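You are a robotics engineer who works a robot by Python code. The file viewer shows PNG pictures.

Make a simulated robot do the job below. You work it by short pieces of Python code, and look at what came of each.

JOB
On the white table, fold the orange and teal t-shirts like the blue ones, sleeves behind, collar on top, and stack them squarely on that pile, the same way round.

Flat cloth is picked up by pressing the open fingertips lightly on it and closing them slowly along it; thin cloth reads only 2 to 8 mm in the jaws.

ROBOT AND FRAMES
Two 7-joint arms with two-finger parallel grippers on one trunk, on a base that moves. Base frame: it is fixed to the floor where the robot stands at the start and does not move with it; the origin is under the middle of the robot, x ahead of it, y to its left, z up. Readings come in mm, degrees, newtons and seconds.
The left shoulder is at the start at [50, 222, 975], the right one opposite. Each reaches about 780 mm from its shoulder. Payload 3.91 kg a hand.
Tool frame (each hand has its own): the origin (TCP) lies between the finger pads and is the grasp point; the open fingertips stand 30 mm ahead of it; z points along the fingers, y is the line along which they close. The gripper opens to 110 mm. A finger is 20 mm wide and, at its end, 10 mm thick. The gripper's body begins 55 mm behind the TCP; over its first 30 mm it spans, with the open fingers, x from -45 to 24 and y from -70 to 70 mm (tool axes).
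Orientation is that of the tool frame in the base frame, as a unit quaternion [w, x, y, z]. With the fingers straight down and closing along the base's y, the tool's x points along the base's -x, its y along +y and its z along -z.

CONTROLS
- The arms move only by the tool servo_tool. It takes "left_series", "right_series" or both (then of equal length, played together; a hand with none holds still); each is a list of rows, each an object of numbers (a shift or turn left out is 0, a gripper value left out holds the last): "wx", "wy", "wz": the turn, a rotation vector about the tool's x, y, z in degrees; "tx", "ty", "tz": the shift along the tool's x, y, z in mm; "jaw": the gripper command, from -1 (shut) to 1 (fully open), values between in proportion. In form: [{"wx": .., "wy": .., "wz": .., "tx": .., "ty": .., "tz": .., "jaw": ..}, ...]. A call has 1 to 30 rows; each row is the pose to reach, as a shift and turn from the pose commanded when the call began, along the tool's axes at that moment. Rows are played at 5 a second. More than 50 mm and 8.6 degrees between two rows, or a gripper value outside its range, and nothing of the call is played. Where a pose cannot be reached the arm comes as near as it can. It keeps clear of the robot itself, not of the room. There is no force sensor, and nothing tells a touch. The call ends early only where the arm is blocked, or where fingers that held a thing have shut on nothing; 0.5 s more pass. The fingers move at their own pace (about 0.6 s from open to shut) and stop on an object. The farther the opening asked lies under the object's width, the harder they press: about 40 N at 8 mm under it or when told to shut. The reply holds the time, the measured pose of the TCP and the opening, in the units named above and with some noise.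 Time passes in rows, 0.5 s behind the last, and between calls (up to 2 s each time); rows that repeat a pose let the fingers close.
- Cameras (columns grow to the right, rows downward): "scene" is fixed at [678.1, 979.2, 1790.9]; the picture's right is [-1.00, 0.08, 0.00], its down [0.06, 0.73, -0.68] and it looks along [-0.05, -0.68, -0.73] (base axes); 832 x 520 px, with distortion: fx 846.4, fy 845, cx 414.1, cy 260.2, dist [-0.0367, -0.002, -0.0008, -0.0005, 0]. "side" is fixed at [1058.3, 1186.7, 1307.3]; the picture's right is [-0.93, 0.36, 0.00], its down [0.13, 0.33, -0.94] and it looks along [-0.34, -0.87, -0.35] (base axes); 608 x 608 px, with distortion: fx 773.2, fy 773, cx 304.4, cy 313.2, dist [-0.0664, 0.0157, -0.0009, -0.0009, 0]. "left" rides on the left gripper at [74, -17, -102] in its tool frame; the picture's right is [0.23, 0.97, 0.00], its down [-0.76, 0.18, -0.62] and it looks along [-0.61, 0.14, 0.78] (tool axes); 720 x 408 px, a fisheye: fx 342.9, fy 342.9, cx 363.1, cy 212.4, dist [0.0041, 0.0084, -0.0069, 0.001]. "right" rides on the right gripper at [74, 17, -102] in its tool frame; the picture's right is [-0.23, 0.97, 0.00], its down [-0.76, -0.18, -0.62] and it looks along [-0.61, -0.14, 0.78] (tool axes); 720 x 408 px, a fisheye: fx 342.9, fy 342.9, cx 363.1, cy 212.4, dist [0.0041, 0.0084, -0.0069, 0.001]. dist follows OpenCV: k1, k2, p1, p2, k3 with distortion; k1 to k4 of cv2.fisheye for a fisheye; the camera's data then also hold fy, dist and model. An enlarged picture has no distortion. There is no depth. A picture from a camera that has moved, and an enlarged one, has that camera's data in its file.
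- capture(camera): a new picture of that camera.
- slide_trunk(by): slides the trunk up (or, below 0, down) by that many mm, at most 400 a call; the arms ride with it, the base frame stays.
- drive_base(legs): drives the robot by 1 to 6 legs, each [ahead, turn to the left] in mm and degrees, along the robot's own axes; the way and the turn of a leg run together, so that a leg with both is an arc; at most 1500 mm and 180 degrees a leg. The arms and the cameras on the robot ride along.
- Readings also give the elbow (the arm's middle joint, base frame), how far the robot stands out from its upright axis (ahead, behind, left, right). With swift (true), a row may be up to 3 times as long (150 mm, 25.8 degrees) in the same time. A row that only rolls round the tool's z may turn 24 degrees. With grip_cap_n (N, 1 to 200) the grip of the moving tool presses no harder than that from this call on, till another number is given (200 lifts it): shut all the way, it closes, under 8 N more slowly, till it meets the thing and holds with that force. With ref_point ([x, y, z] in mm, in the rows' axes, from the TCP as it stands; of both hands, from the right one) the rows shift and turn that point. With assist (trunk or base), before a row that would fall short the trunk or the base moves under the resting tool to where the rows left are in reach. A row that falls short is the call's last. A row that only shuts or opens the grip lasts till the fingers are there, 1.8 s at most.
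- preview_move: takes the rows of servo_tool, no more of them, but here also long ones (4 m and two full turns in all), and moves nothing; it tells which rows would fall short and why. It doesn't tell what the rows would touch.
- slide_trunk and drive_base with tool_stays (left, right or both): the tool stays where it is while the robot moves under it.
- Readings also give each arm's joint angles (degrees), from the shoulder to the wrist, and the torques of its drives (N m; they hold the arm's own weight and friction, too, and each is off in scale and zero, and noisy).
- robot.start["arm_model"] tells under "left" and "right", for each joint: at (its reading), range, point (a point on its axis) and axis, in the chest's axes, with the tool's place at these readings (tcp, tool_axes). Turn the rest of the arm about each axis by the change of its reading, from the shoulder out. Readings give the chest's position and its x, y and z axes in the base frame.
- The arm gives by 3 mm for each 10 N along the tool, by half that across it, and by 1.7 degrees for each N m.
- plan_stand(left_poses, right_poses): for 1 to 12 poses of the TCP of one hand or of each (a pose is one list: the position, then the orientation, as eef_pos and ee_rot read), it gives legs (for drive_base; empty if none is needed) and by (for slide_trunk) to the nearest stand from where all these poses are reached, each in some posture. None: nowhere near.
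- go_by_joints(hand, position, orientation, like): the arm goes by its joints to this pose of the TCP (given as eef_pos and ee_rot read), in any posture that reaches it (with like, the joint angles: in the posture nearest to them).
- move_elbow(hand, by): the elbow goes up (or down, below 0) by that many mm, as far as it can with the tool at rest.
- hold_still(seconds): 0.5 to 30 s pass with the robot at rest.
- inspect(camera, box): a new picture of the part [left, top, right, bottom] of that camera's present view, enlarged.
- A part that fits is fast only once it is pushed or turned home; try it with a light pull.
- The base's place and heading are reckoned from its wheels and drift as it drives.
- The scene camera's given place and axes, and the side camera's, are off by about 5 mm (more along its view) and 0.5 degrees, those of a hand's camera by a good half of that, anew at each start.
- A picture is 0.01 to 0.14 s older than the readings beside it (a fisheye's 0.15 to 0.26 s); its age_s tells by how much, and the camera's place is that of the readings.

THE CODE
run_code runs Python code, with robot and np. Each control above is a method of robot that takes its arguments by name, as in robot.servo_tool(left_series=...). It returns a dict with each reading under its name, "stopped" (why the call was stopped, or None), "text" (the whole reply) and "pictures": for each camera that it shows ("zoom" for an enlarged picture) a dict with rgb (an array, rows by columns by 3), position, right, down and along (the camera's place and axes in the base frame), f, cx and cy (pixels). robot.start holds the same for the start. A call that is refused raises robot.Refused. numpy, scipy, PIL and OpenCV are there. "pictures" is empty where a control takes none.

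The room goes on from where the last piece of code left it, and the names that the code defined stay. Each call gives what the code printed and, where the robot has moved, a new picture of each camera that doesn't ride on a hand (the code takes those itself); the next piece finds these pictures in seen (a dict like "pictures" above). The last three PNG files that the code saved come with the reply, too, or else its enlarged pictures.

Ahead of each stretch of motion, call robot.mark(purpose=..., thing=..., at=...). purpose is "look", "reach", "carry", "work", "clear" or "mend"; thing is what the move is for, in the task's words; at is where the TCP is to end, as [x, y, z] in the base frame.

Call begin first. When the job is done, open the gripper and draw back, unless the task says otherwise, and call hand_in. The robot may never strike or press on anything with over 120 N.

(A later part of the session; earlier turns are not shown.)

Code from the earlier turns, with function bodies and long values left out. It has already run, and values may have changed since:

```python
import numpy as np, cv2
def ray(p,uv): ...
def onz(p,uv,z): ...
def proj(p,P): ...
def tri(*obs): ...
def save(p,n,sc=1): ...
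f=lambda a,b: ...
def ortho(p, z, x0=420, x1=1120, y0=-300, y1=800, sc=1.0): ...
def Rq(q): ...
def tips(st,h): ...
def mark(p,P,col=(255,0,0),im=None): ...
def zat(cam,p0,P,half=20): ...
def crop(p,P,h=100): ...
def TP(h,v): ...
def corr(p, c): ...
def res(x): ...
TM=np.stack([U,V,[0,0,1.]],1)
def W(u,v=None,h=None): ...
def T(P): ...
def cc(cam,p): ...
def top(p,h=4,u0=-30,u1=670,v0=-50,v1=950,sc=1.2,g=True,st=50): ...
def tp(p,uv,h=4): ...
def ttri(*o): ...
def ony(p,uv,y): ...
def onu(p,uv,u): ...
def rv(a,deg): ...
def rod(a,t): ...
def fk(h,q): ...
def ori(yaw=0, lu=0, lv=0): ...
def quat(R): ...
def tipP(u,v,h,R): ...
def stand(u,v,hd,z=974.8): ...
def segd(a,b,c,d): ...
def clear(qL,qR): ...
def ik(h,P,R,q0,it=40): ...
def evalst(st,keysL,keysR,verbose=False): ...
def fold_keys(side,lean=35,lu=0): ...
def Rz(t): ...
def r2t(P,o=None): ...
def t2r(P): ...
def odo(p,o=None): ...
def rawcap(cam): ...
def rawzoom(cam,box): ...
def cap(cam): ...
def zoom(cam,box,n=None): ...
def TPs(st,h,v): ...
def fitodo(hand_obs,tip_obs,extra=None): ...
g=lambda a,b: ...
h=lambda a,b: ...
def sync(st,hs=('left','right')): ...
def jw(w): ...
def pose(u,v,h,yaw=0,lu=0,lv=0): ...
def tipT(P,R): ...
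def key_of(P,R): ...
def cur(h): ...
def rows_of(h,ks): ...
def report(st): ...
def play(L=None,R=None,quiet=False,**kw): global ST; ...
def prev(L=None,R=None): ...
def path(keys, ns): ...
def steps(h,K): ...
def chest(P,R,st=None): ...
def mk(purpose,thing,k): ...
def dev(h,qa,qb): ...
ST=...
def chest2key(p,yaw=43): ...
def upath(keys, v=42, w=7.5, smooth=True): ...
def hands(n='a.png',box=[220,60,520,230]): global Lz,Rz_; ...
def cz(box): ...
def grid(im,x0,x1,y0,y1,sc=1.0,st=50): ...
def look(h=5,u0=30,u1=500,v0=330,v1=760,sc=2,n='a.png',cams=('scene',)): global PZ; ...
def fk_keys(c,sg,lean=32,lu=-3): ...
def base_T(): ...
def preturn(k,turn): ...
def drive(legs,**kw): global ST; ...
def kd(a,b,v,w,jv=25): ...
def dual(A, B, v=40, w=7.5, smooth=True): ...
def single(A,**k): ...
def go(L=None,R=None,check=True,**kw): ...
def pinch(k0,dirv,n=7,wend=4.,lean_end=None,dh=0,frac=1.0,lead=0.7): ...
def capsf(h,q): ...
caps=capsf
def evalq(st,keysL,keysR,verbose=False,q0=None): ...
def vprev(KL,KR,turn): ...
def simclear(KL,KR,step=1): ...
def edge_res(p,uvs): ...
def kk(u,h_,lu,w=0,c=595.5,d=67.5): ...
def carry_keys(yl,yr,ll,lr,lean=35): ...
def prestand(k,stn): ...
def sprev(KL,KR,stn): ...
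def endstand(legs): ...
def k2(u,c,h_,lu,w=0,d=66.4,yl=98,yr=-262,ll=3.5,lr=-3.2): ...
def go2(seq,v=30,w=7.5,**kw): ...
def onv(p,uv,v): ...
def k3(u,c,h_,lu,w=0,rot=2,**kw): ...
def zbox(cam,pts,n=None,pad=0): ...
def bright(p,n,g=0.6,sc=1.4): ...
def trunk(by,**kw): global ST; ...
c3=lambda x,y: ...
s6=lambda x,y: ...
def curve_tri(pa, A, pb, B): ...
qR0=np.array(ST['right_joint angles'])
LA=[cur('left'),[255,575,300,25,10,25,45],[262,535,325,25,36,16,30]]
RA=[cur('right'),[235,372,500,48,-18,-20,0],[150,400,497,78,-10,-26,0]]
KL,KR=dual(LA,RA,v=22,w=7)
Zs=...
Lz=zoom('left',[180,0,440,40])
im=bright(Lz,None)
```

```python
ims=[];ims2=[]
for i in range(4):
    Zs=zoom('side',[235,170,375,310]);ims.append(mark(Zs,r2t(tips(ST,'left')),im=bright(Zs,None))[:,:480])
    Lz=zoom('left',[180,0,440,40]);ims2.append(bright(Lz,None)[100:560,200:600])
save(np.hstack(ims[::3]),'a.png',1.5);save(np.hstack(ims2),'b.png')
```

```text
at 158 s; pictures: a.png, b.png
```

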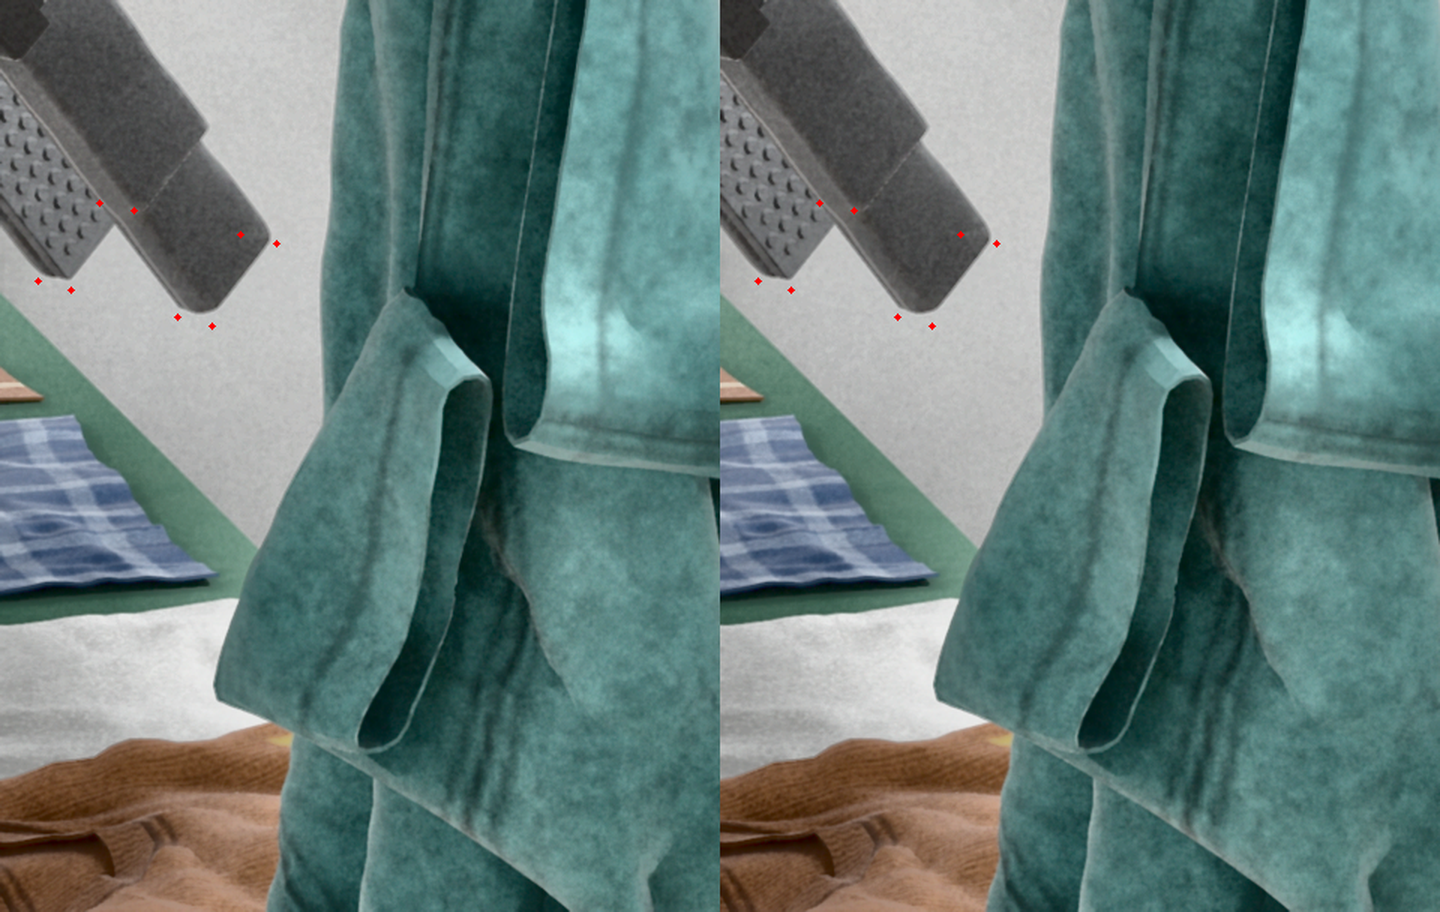

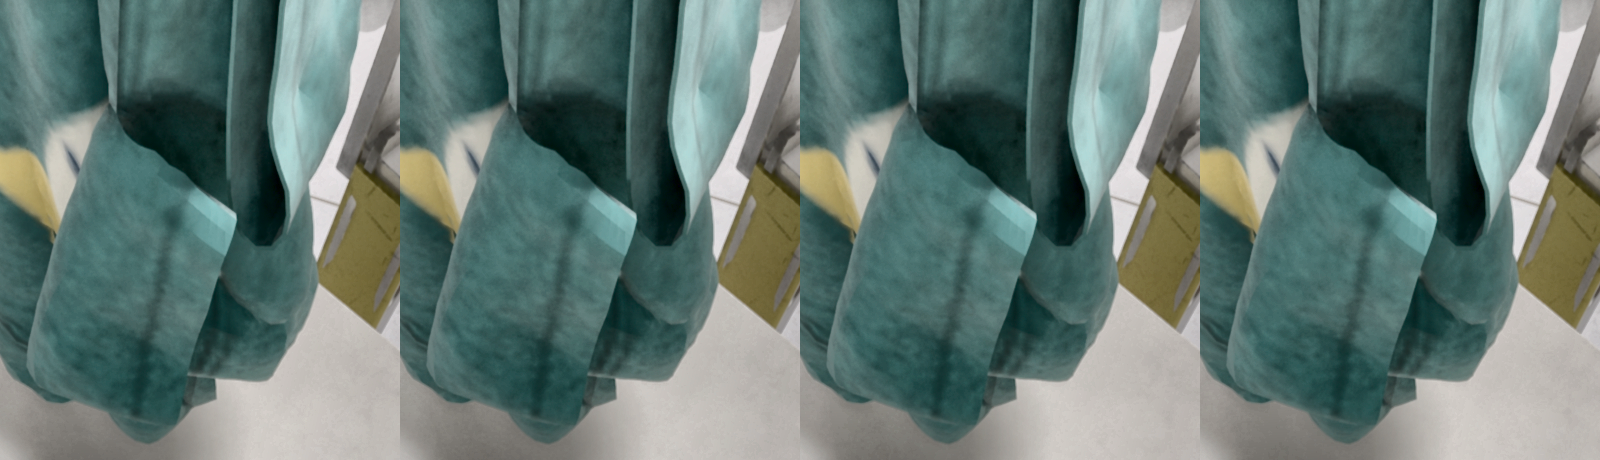

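```python
l4=lambda x,y:(x/1.4,y/1.4)
print('corner',ttri((Zs,f(516,446)),(Lz,l4(643,486))),'cuff top',ttri((Zs,f(488,380)),(Lz,l4(602,445))))
print('outer layer');curve_tri(Zs,[f(541,420),f(548,360),f(543,290),f(556,160)],Lz,[l4(*x) for x in[(665,478),(676,430),(655,350),(653,280),(668,170),(680,0)]])
print('inner layer');curve_tri(Zs,[f(505,410),f(509,360),f(516,290),f(532,160)],Lz,[l4(*x) for x in[(625,480),(597,420),(594,330),(600,170),(607,0)]])
Zs_a=Zs
ST=robot.hold_still(seconds=0.5)
Zs=zoom('side',[235,170,375,310]);save(np.hstack([bright(Zs_a,None),bright(Zs,None)]),'a.png')
```

```text
corner (array([166.7, 457.6, 263.7]), [0.4, 0.4]) cuff top (array([171.8, 451.4, 276.1]), [0.6, 0.6])
outer layer
(array([162.7, 460.8, 269.5]), [0.0, 0.0])
(array([160.1, 457.4, 281.1]), [0.0, 0.0])
(array([159.6, 452.6, 294.8]), [0.0, 0.0])
(array([156.2, 450.6, 321.3]), [0.0, 0.0])
inner layer
(array([166.6, 448.4, 268.9]), [0.0, 0.0])
(array([164.2, 444.1, 278.3]), [0.0, 0.0])
(array([162.1, 442.2, 292.6]), [0.1, 0.1])
(array([157.8, 439.7, 319.2]), [0.1, 0.1])
at 159 s; pictures: scene, side, a.png
```

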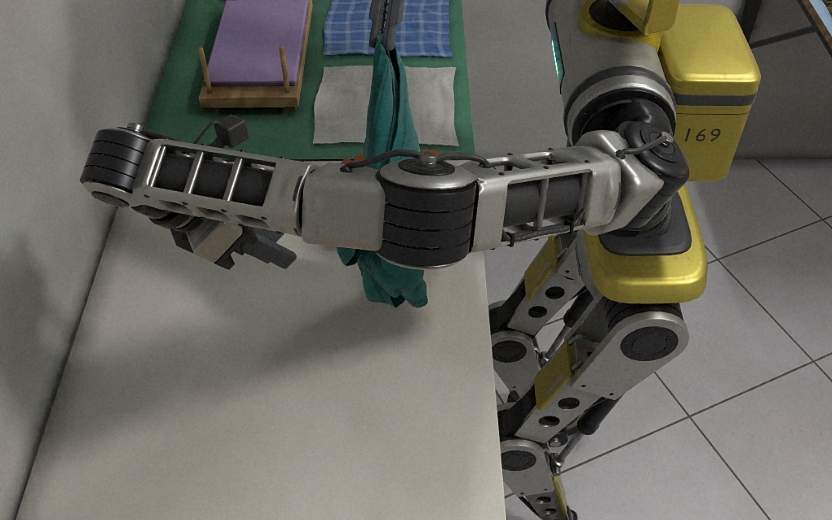

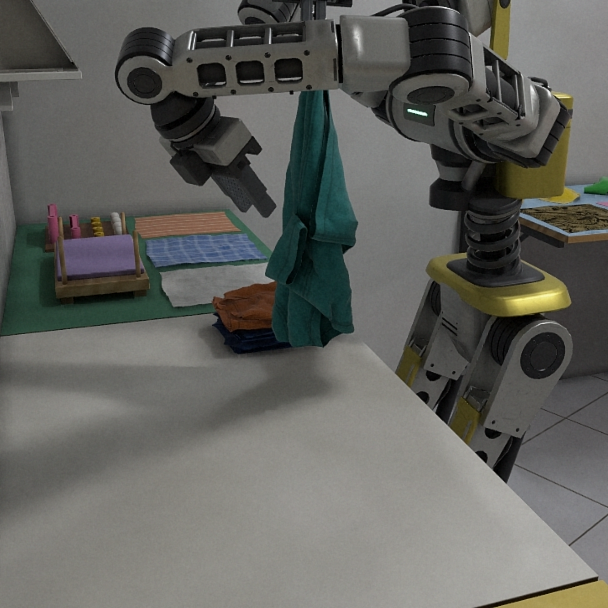

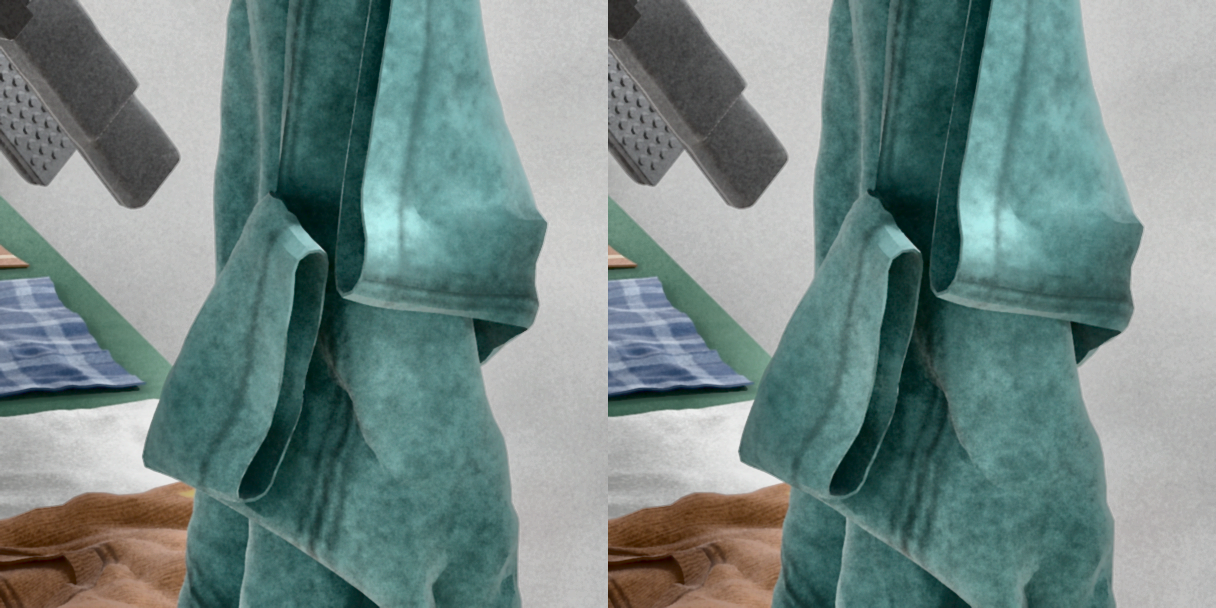

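```python
def axial(k,d):
    k=np.array(k,float);R=ori(*k[3:6]);o=k.copy();o[:3]-=d*(R[:,2]@TM);return o
for lu,lv in((42,16),(39,16),(36,15)):
    kG=np.array([141,441,273,20,lu,lv,32.])
    r=robot.preview_move(left_series=rows_of('left',[axial(kG,100),axial(kG,55),kG]));print(lu,lv,r['text'][:200])
    if 'every' in r['text']: break
K=single([cur('left'),axial(kG,105),axial(kG,55)],v=[22,14])
mk('reach','teal t-shirt',kG)
if go(L=K):
    Zs=zoom('side',[235,170,375,310]);bright(Zs,'a.png');Lz=zoom('left',[230,20,490,220]);bright(Lz,'b.png')
```

```text
42 16 every row is in reach
left tip [177.2 454.6 312.6  20.   41.8  15.9] w 31.4 err [-0.1 -0.3  0.7] q [119, 41, -121, 88, -29, 102, -118] tq [11.4, -3.11, 4.58, -1.98, 0.71, 0.15, -0.03]
right tip [149.9 399.8 498.4  78.3  -9.7 -26. ] w 2.9 err [ 0.  -0.2  1.4] q [122, 5, -67, 87, -68, 88, -166] tq [7.4, 2.19, 4.61, -4.35, -0.12, -0.58, -0.02]
t 161.3 chest [-178.2  282.5  405.8] stopped None
at 161 s; pictures: scene, side, a.png, b.png
```

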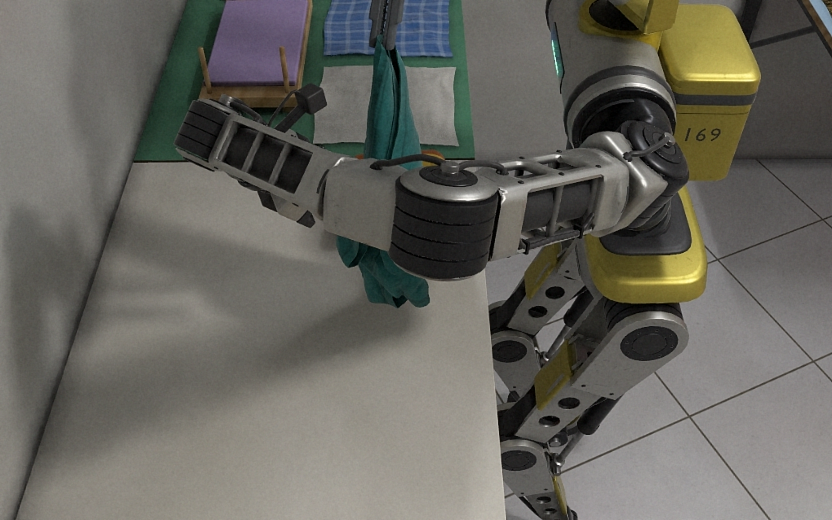

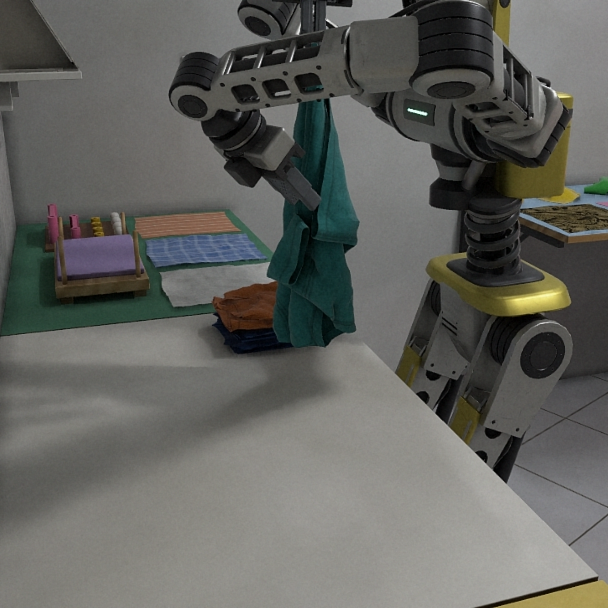

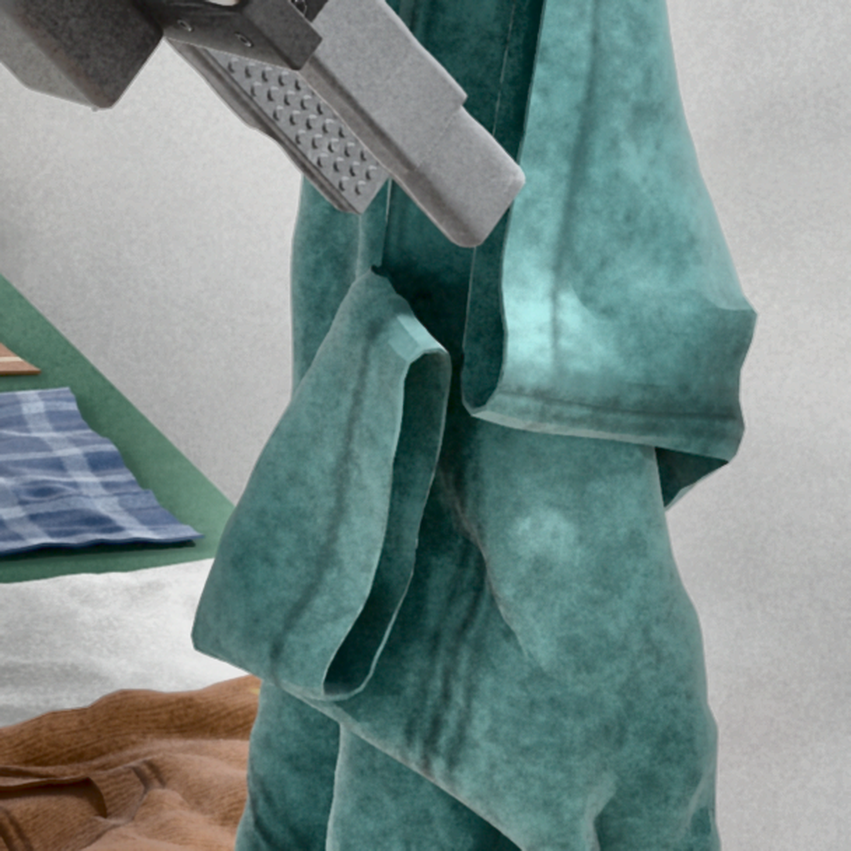

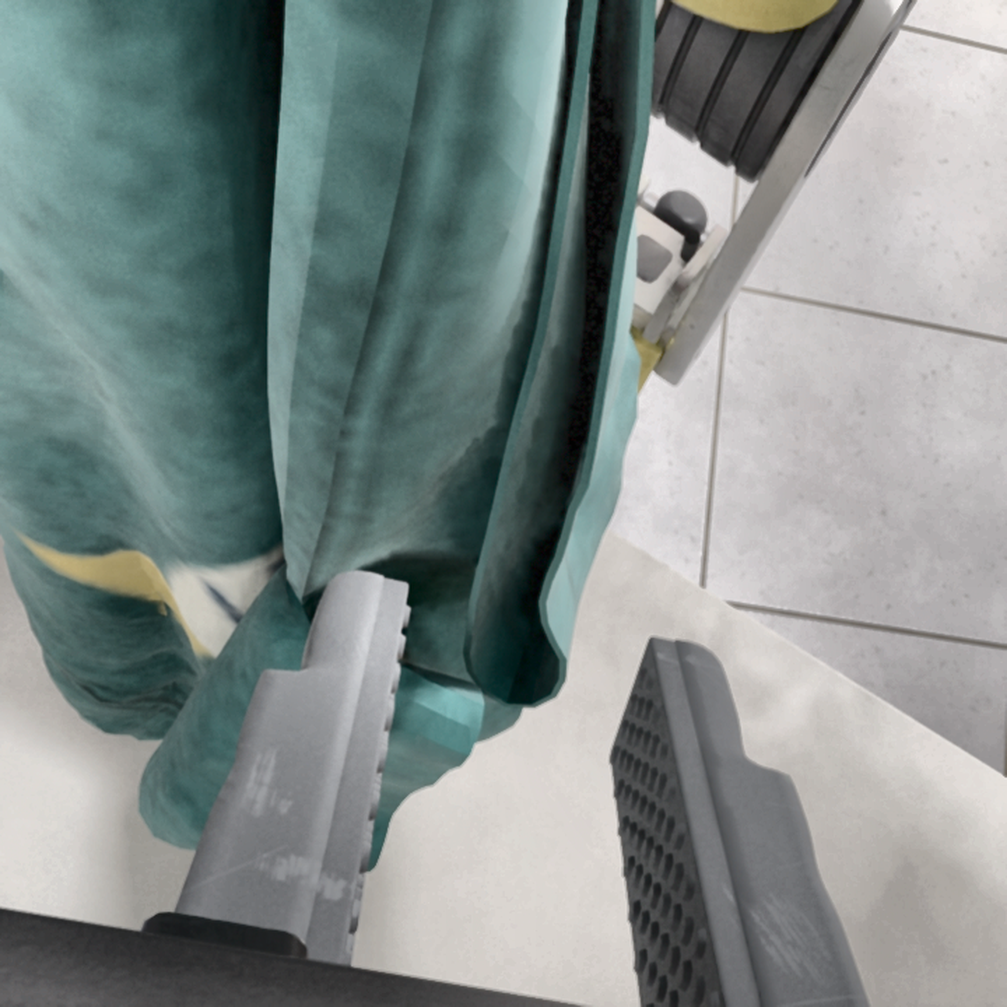

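```python
kG=np.array([139,442,272,20,42,16,32.])
K=single([cur('left'),kG],v=14);k1=kG.copy();k1[6]=16;k0=kG.copy();k0[6]=0
mk('work','teal t-shirt',kG)
if go(L=np.vstack([K,[k1,k0]])):
    Zs=zoom('side',[235,170,375,310]);bright(Zs,'a.png');Lz=zoom('left',[230,20,490,220]);bright(Lz,'b.png')
```

```text
left tip [139.3 441.5 272.3  20.   41.8  15.9] w 2.6 err [ 0.2 -0.5  0.4] q [117, 45, -122, 100, -32, 93, -115] tq [10.42, -2.64, 4.83, -1.51, 0.7, 0.2, 0.03]
right tip [150.  399.7 498.2  78.2  -9.7 -26. ] w 2.9 err [ 0.2 -0.3  1.2] q [122, 5, -67, 87, -68, 88, -166] tq [8.16, 1.67, 5.06, -4.65, -0.02, -0.45, -0.03]
t 168.4 chest [-178.1  282.5  405.8] stopped None
at 169 s; pictures: scene, side, a.png, b.png
```

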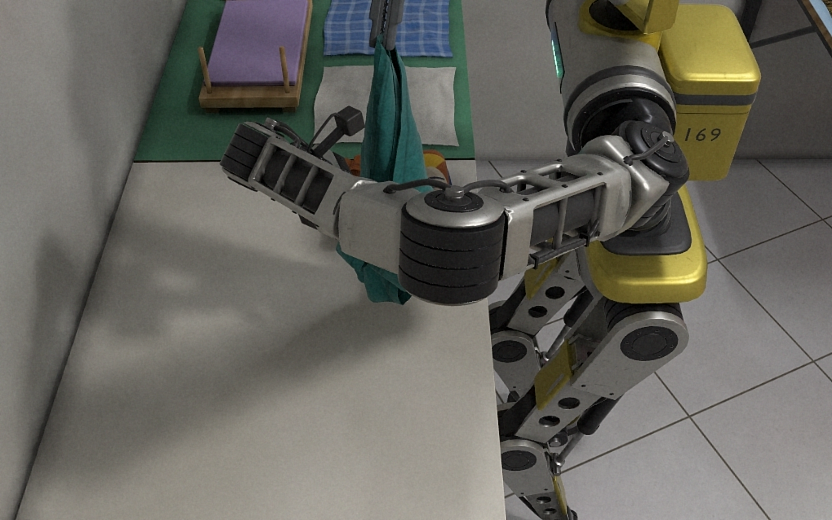

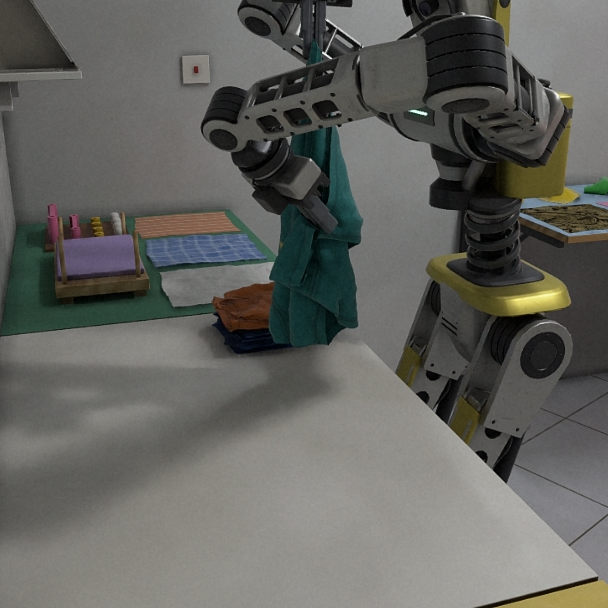

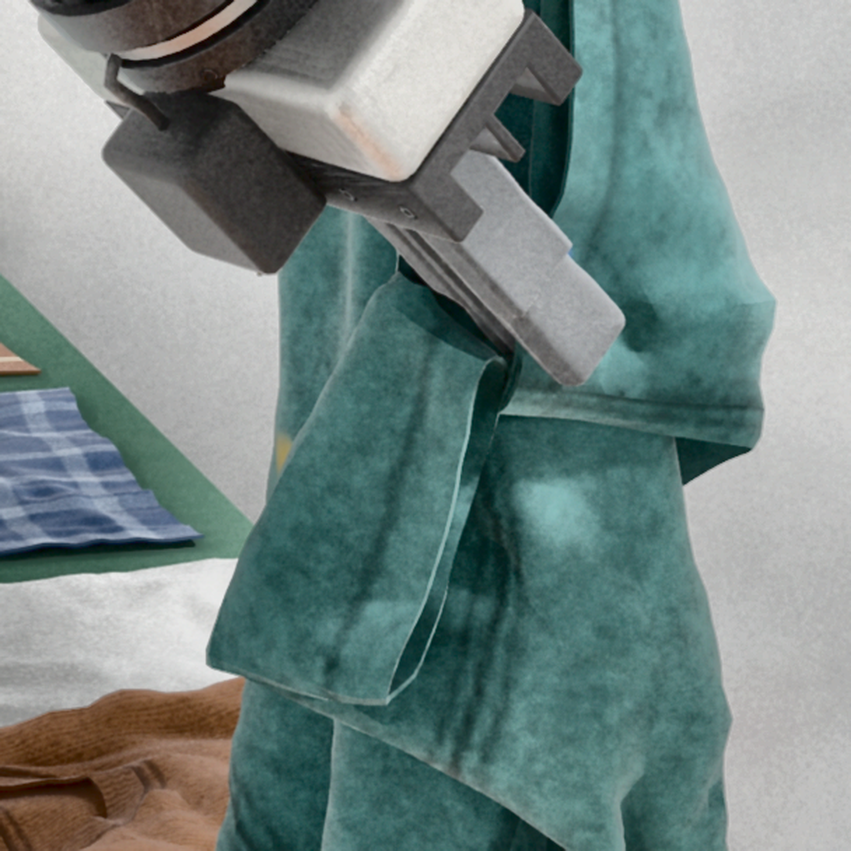

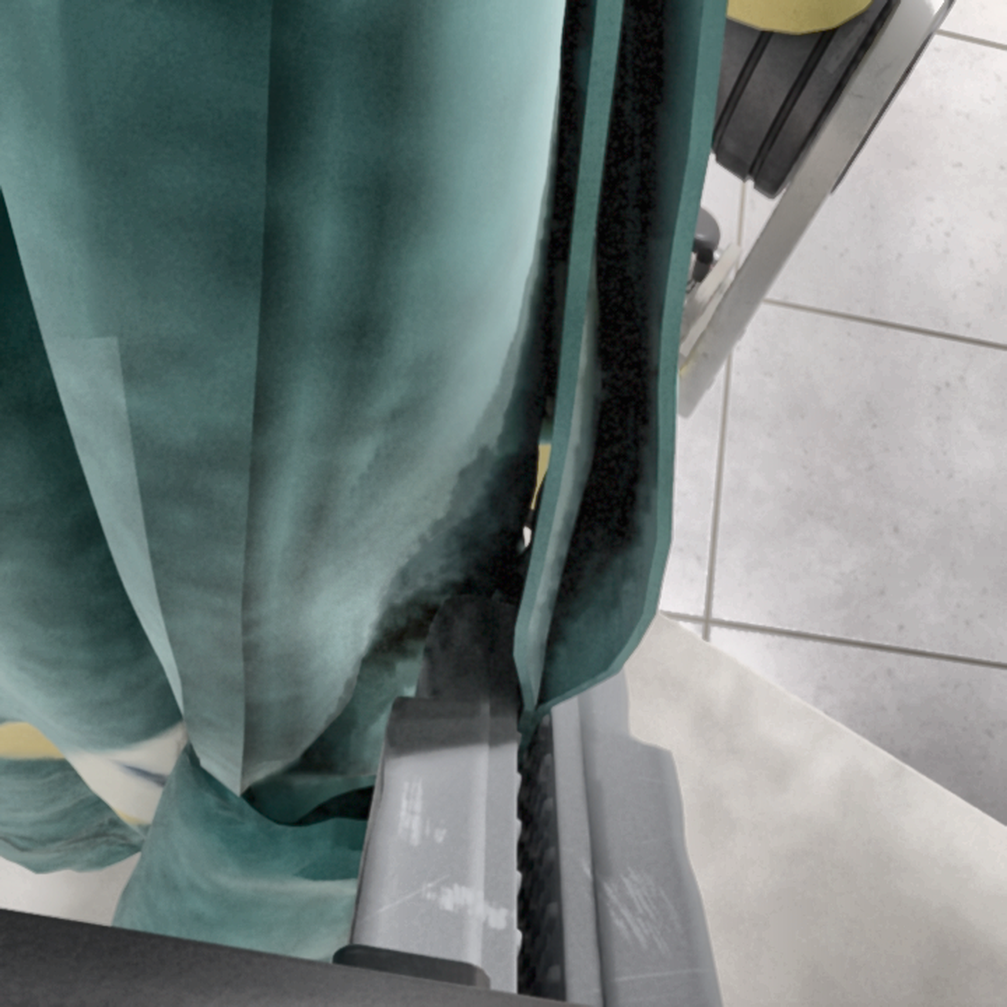

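```python
LA=[cur('left'),[198,490,305,45,25,15,0],[225,548,375,70,-3,0,0],[232,557,462,90,-28,-10,0]]
RA=[cur('right'),[165,385,495,35,-15,-24,0],[195,360,485,-25,-22,-18,0],[232,335,464,-90,-28,-12,0]]
KL,KR=dual(LA,RA,v=28,w=8)
print(len(KL),simclear(KL,KR,2),np.linalg.norm(KL[:,:3]-KR[:,:3],axis=1))
mk('work','teal t-shirt',LA[-1])
if min(c[0] for c in simclear(KL,KR,2))>10 and go(L=KL,R=KR):
    Zs=zoom('side',[130,30,400,420]);bright(Zs,'a.png',sc=1.6);Lp=cap('left');Rp=cap('right');save(np.vstack([Lp['rgb'],Rp['rgb']]),'b.png',1.5)
```

```text
22 [(152, 173, 0), (152, 157, 0), (149, 147, 0), (144, 144, 0), (130, 148, 0), (116, 159, 0), (103, 169, 0), (93, 171, 0), (88, 173, 0), (62, 175, 0), (45, 179, 0)] [227.3 224.9 223.  221.6 220.4 219.4 218.7 218.5 218.9 219.7 220.5 220.9 220.4 218.8 217.4 216.5 216.1 216.3 217.1 218.5 220.6 222. ]
left tip [231.5 556.7 462.7  90.  -27.9 -10. ] w 2.6 err [-0.4 -0.3  0.7] q [154, 57, -113, 114, -76, 98, -39] tq [6.93, -6.55, 4.19, -3.88, -0.47, -0.19, 0.1]
right tip [231.5 335.1 465.5 -89.9 -28.2 -12.1] w 2.9 err [-0.6  0.1  1.4] q [139, 12, -95, 94, -68, 76, -8] tq [7.75, 1.64, 3.59, -6.31, -0.4, -0.32, 0.03]
t 173.9 chest [-178.2  282.5  405.7] stopped None
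at 175 s; pictures: scene, side, a.png, b.png
```

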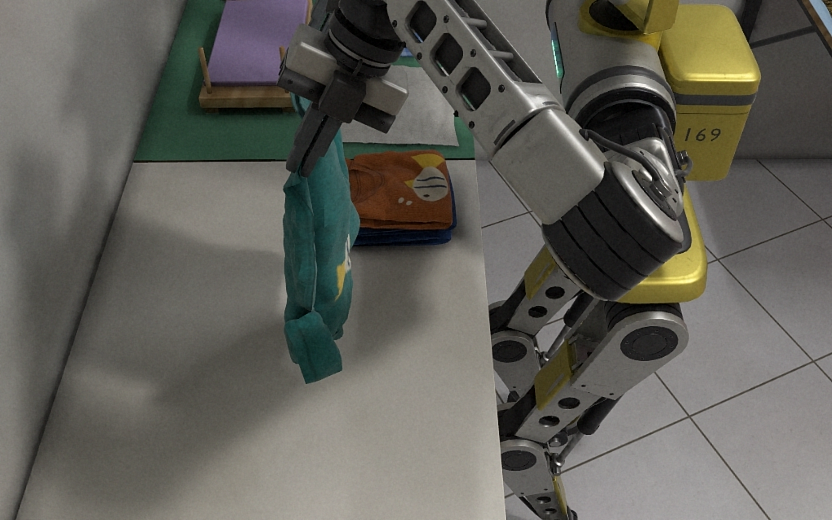

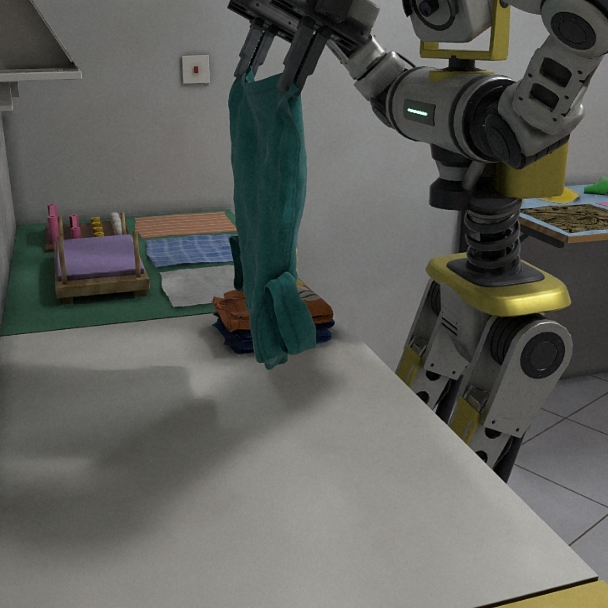

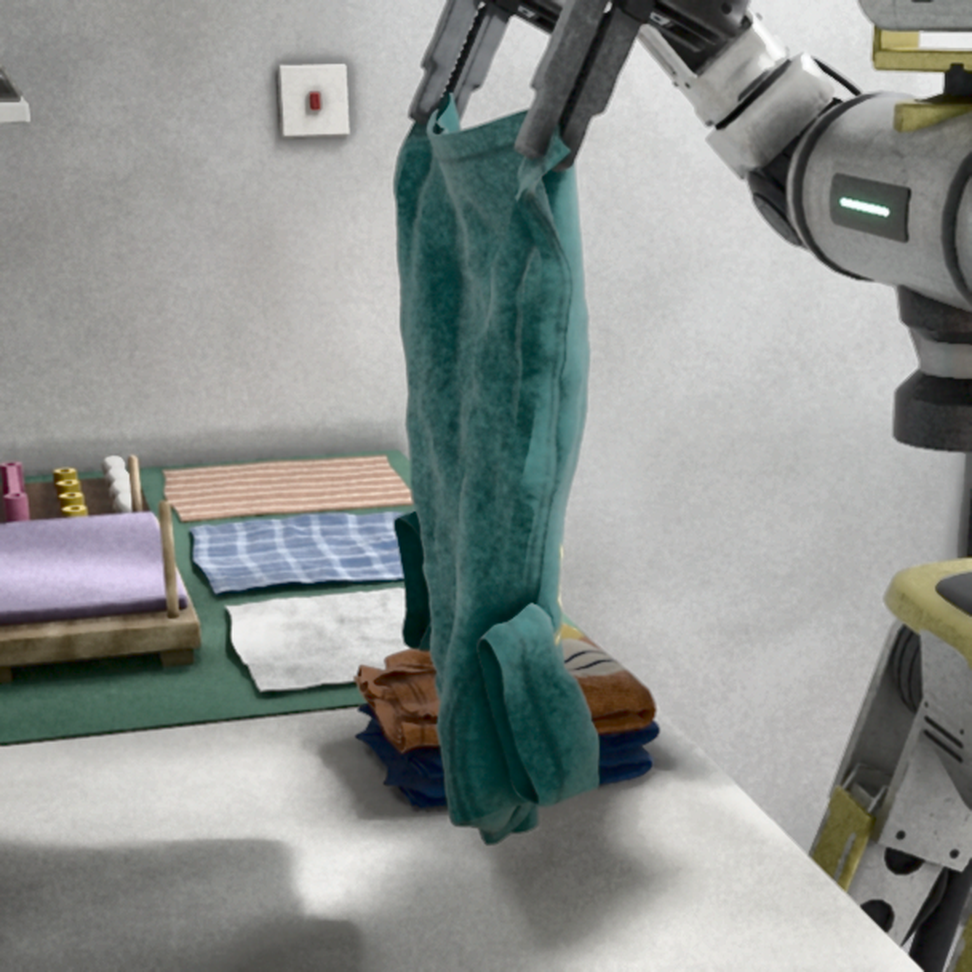

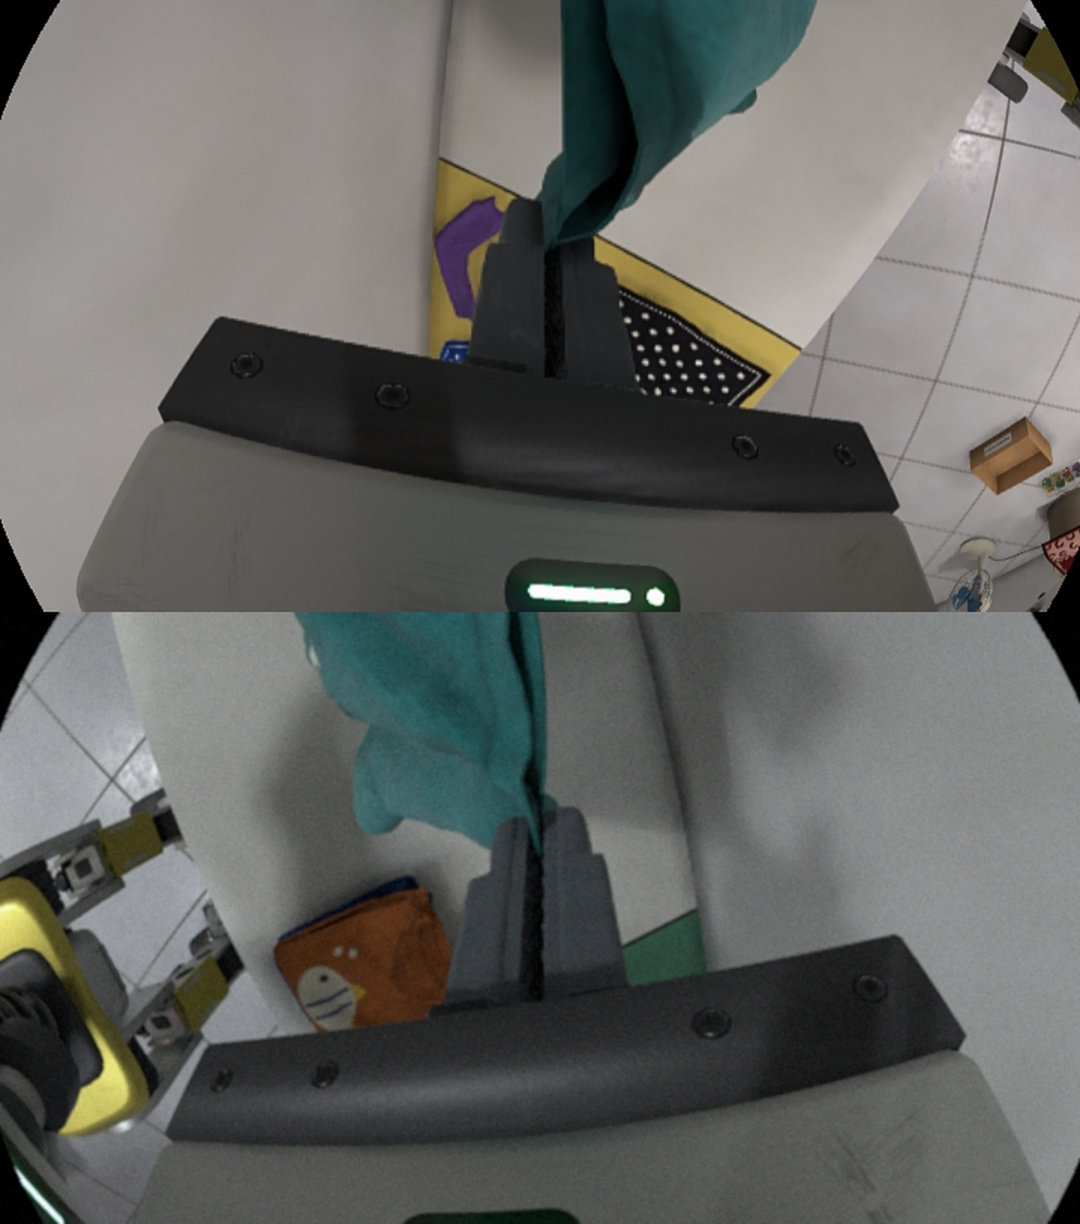

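```python
import inspect as _i
ps=cap('scene'); pd=cap('side')
save(ps['rgb'],'a.png') if False else None
from PIL import Image
Image.fromarray(ps['rgb']).resize((1664,1040),Image.LANCZOS).save('a.png')
Image.fromarray(pd['rgb']).resize((1216,1216),Image.LANCZOS).save('b.png')
print(cur('L') if False else '')
```

```text
at 176 s; pictures: a.png, b.png
```

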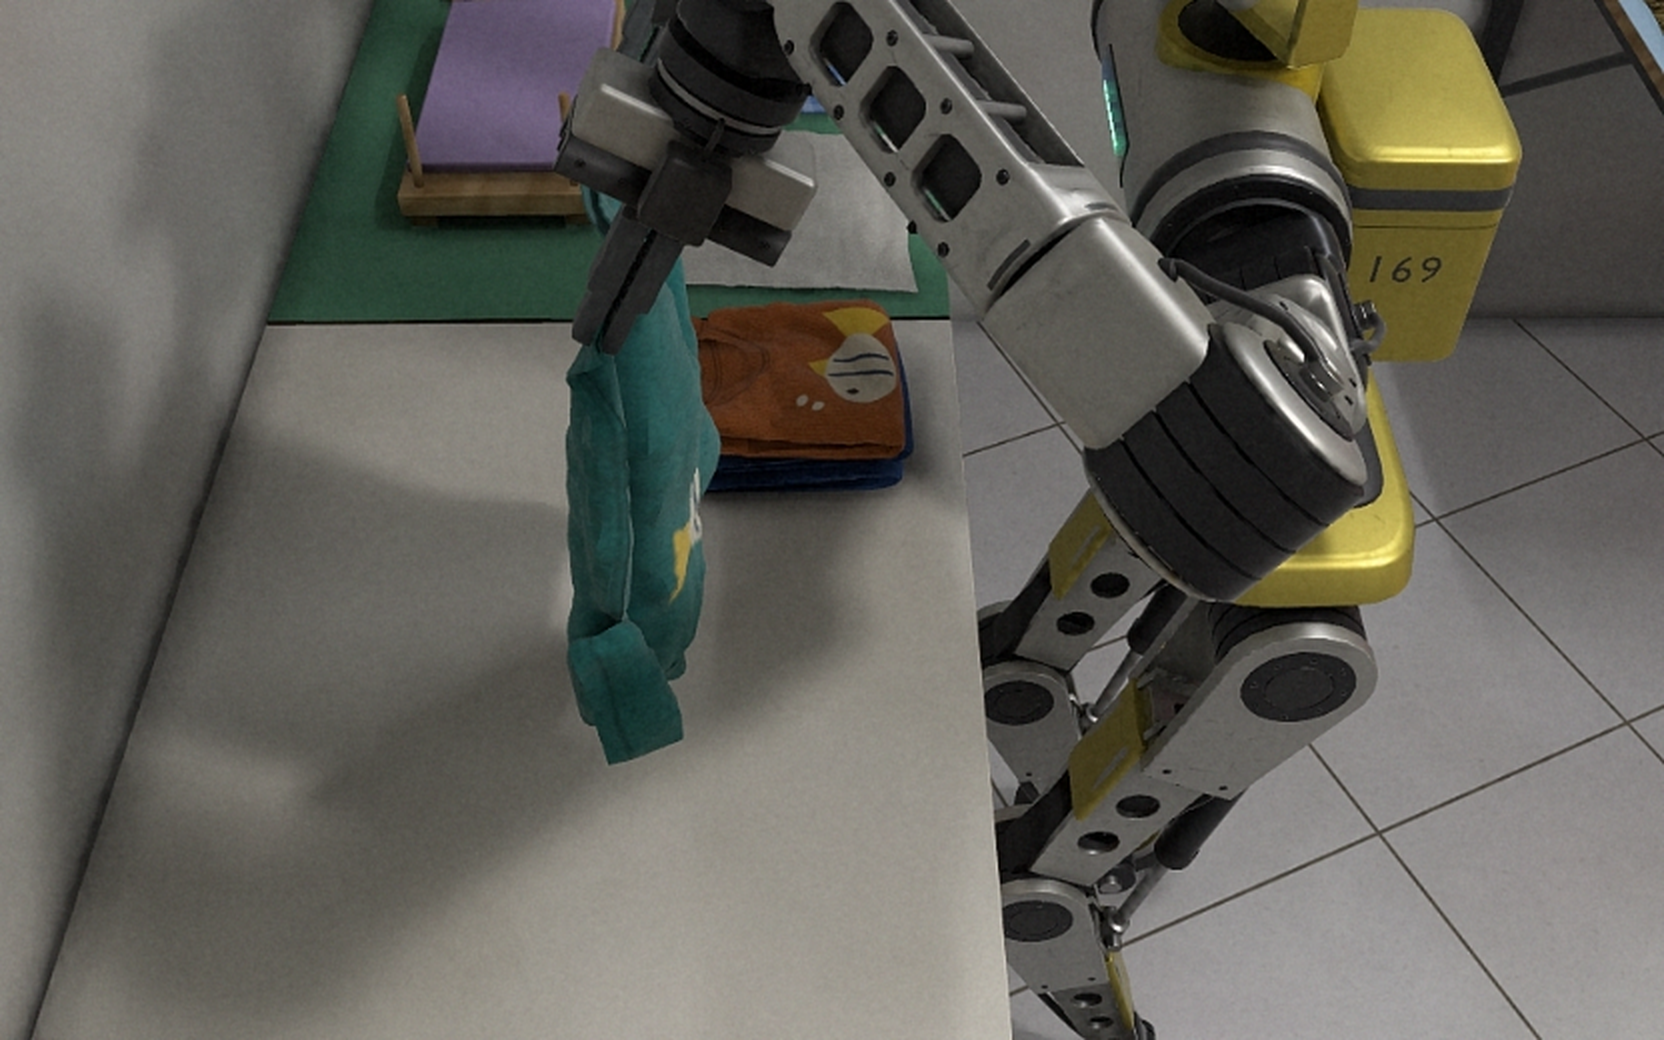

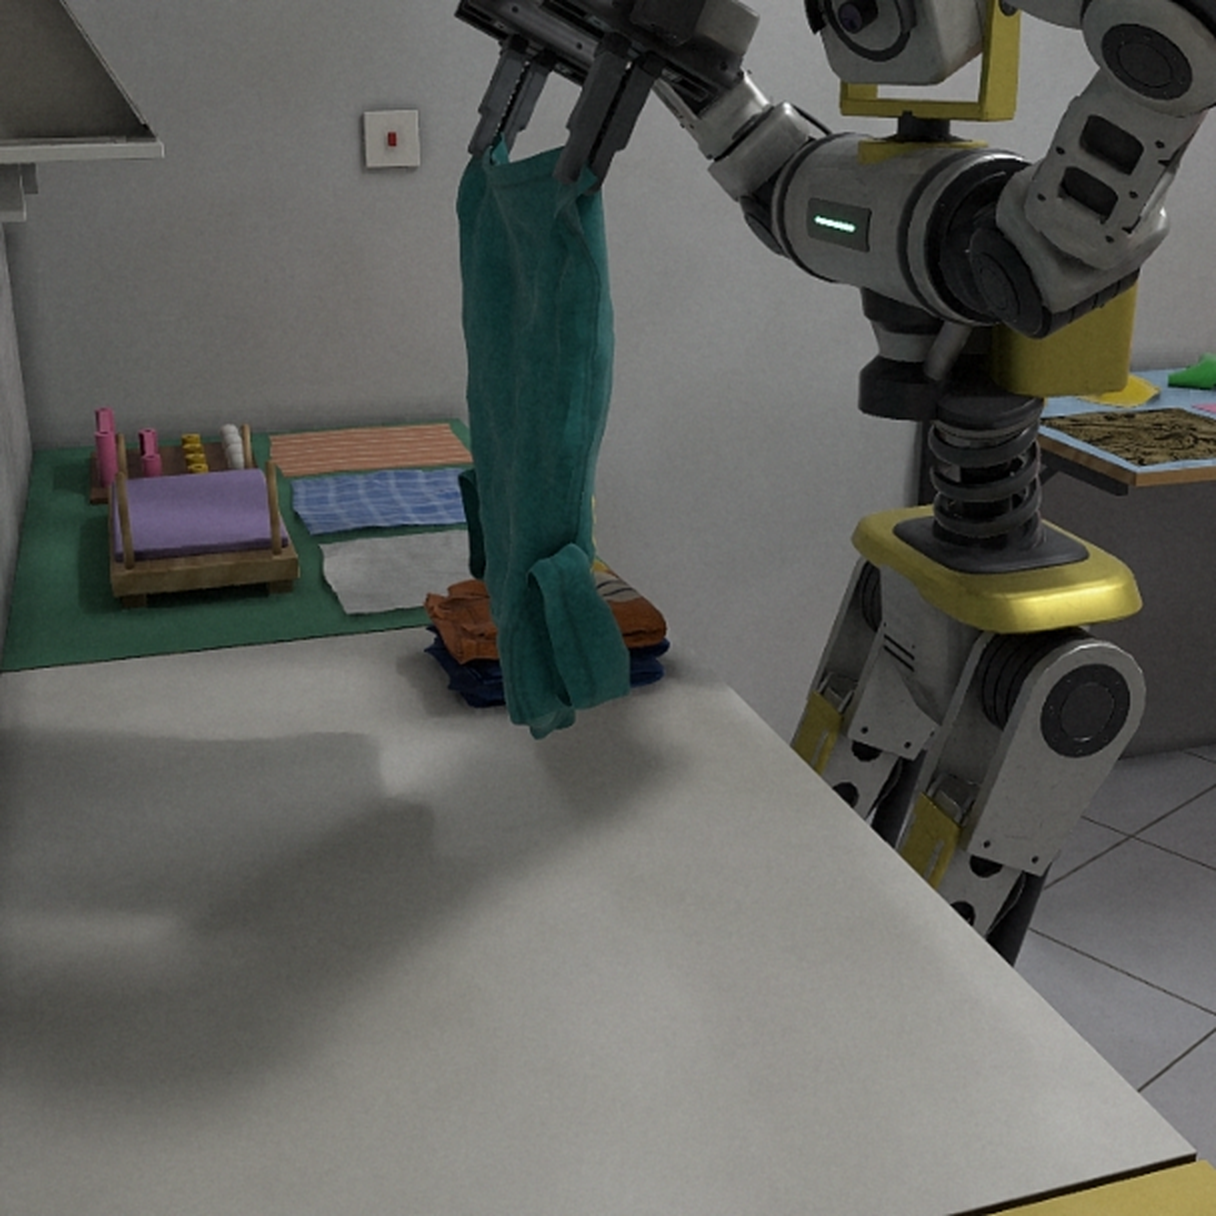

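```python
print(cur('left'),cur('right'),base_T())
pl=cap('left');pr=cap('right')
save(np.vstack([pl['rgb'],pr['rgb']]),'a.png',1.5)
```

```text
[232. 557. 462.  90. -28. -10.   0.] [232. 335. 464. -90. -28. -12.   0.] (array([-178.2,  282.5,  405.7]), np.float64(-1.51215829001599))
at 176 s; pictures: a.png
```

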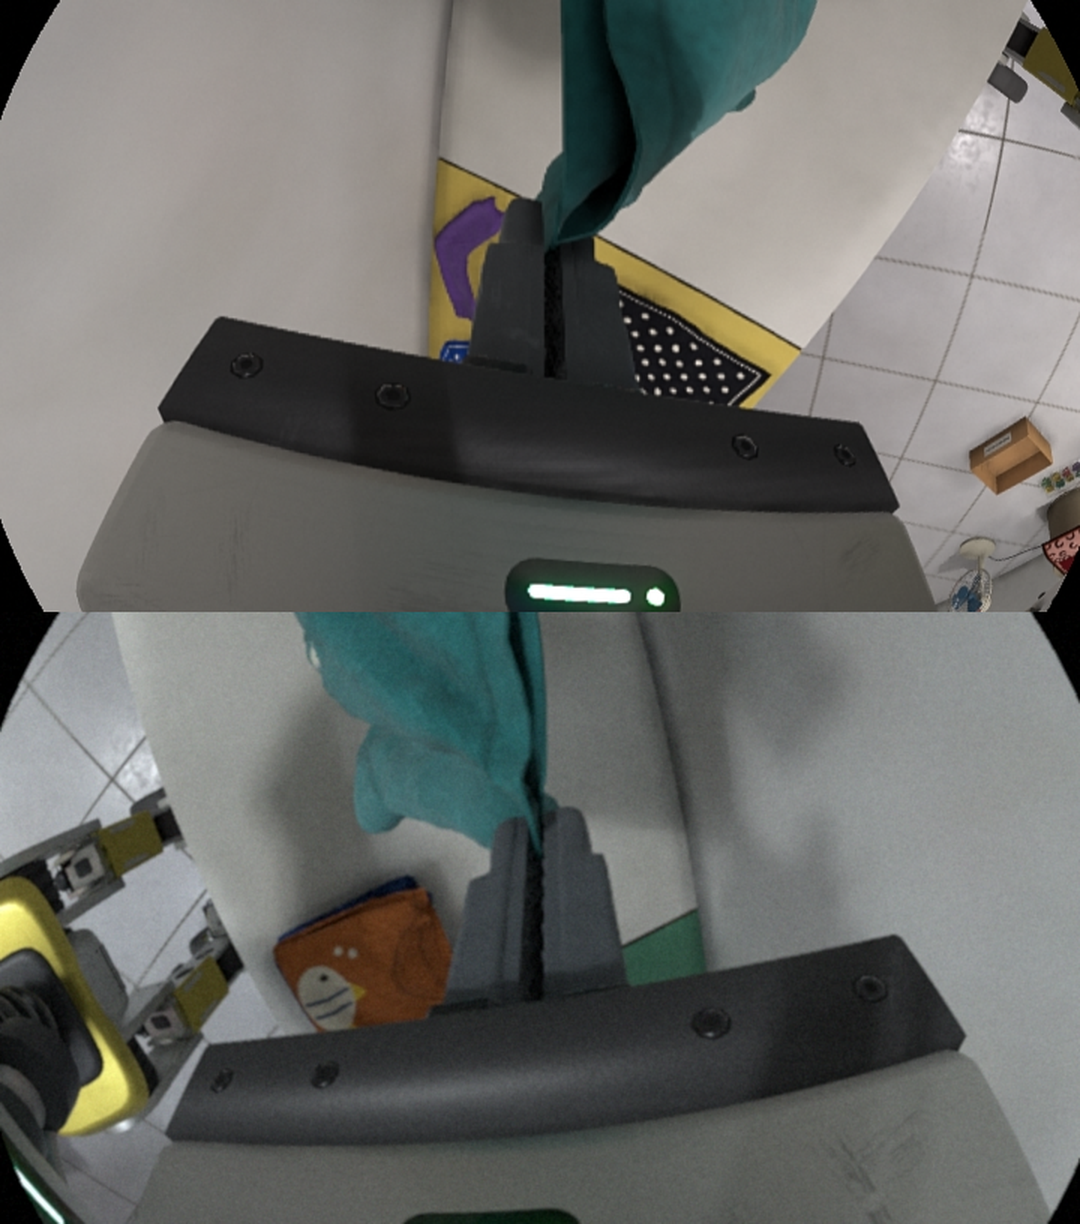

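```python
pd=cap('side')
for uv in [(80,75),(66,62),(0,75),(18,95),(20,0)]:
    print(uv,[onu(pd,uv,u_).round(0) for u_ in (628,550,500,450,400)])
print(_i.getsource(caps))
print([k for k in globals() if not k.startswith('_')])
```

```text
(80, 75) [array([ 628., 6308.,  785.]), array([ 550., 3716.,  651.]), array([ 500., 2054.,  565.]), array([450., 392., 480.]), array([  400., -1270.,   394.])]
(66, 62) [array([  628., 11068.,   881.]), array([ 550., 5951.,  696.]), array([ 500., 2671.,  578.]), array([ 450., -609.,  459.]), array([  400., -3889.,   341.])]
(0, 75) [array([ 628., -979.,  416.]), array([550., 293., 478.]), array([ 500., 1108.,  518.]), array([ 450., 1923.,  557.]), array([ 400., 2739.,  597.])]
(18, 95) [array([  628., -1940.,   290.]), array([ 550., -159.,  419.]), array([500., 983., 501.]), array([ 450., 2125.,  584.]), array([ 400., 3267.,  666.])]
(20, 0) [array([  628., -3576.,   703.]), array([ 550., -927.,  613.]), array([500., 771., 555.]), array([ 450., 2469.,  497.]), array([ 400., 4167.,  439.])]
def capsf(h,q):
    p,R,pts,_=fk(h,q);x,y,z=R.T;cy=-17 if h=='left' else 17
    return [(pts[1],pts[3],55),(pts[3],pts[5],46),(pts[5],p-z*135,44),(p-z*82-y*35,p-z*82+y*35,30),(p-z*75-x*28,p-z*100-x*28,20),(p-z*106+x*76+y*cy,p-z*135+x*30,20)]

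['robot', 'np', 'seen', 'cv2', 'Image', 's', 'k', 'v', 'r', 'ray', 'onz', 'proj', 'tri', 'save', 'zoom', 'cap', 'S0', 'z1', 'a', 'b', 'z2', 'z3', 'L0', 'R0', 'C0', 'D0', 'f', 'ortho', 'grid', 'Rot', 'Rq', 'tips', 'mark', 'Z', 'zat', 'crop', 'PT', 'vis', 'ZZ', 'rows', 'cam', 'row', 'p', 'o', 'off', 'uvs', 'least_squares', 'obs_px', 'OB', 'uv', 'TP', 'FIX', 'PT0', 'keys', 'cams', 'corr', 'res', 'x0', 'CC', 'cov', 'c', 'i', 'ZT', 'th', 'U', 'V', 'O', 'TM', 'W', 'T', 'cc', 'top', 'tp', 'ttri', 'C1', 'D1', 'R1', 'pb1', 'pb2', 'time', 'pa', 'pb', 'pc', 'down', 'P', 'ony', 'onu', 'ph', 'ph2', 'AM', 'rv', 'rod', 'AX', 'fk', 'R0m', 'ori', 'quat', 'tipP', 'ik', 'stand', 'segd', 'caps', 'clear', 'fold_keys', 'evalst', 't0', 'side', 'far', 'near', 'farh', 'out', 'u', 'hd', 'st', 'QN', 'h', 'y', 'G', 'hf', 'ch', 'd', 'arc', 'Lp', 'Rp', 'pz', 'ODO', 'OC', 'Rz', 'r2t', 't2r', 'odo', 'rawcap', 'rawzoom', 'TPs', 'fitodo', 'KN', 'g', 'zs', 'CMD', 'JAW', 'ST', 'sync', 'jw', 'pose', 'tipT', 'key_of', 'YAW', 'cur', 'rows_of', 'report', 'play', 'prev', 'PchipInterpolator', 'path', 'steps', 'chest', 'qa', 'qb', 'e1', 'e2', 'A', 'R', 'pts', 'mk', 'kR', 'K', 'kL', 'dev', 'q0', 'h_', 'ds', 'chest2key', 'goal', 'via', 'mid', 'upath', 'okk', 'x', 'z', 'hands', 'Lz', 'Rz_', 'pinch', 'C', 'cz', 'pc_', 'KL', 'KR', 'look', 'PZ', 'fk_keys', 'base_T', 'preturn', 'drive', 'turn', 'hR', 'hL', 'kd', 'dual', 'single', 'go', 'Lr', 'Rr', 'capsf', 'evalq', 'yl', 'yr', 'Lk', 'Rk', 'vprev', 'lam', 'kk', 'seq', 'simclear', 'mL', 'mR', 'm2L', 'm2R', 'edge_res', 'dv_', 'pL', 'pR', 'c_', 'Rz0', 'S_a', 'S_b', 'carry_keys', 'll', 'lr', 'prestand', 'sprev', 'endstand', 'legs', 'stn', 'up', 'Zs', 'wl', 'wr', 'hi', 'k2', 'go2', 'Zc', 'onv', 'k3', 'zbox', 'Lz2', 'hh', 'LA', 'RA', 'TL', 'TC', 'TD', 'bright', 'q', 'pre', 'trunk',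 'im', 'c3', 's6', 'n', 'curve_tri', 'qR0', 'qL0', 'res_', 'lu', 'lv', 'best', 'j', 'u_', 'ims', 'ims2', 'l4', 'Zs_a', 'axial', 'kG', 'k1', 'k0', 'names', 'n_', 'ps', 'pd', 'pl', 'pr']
at 176 s; pictures: none, as the robot has not moved
```

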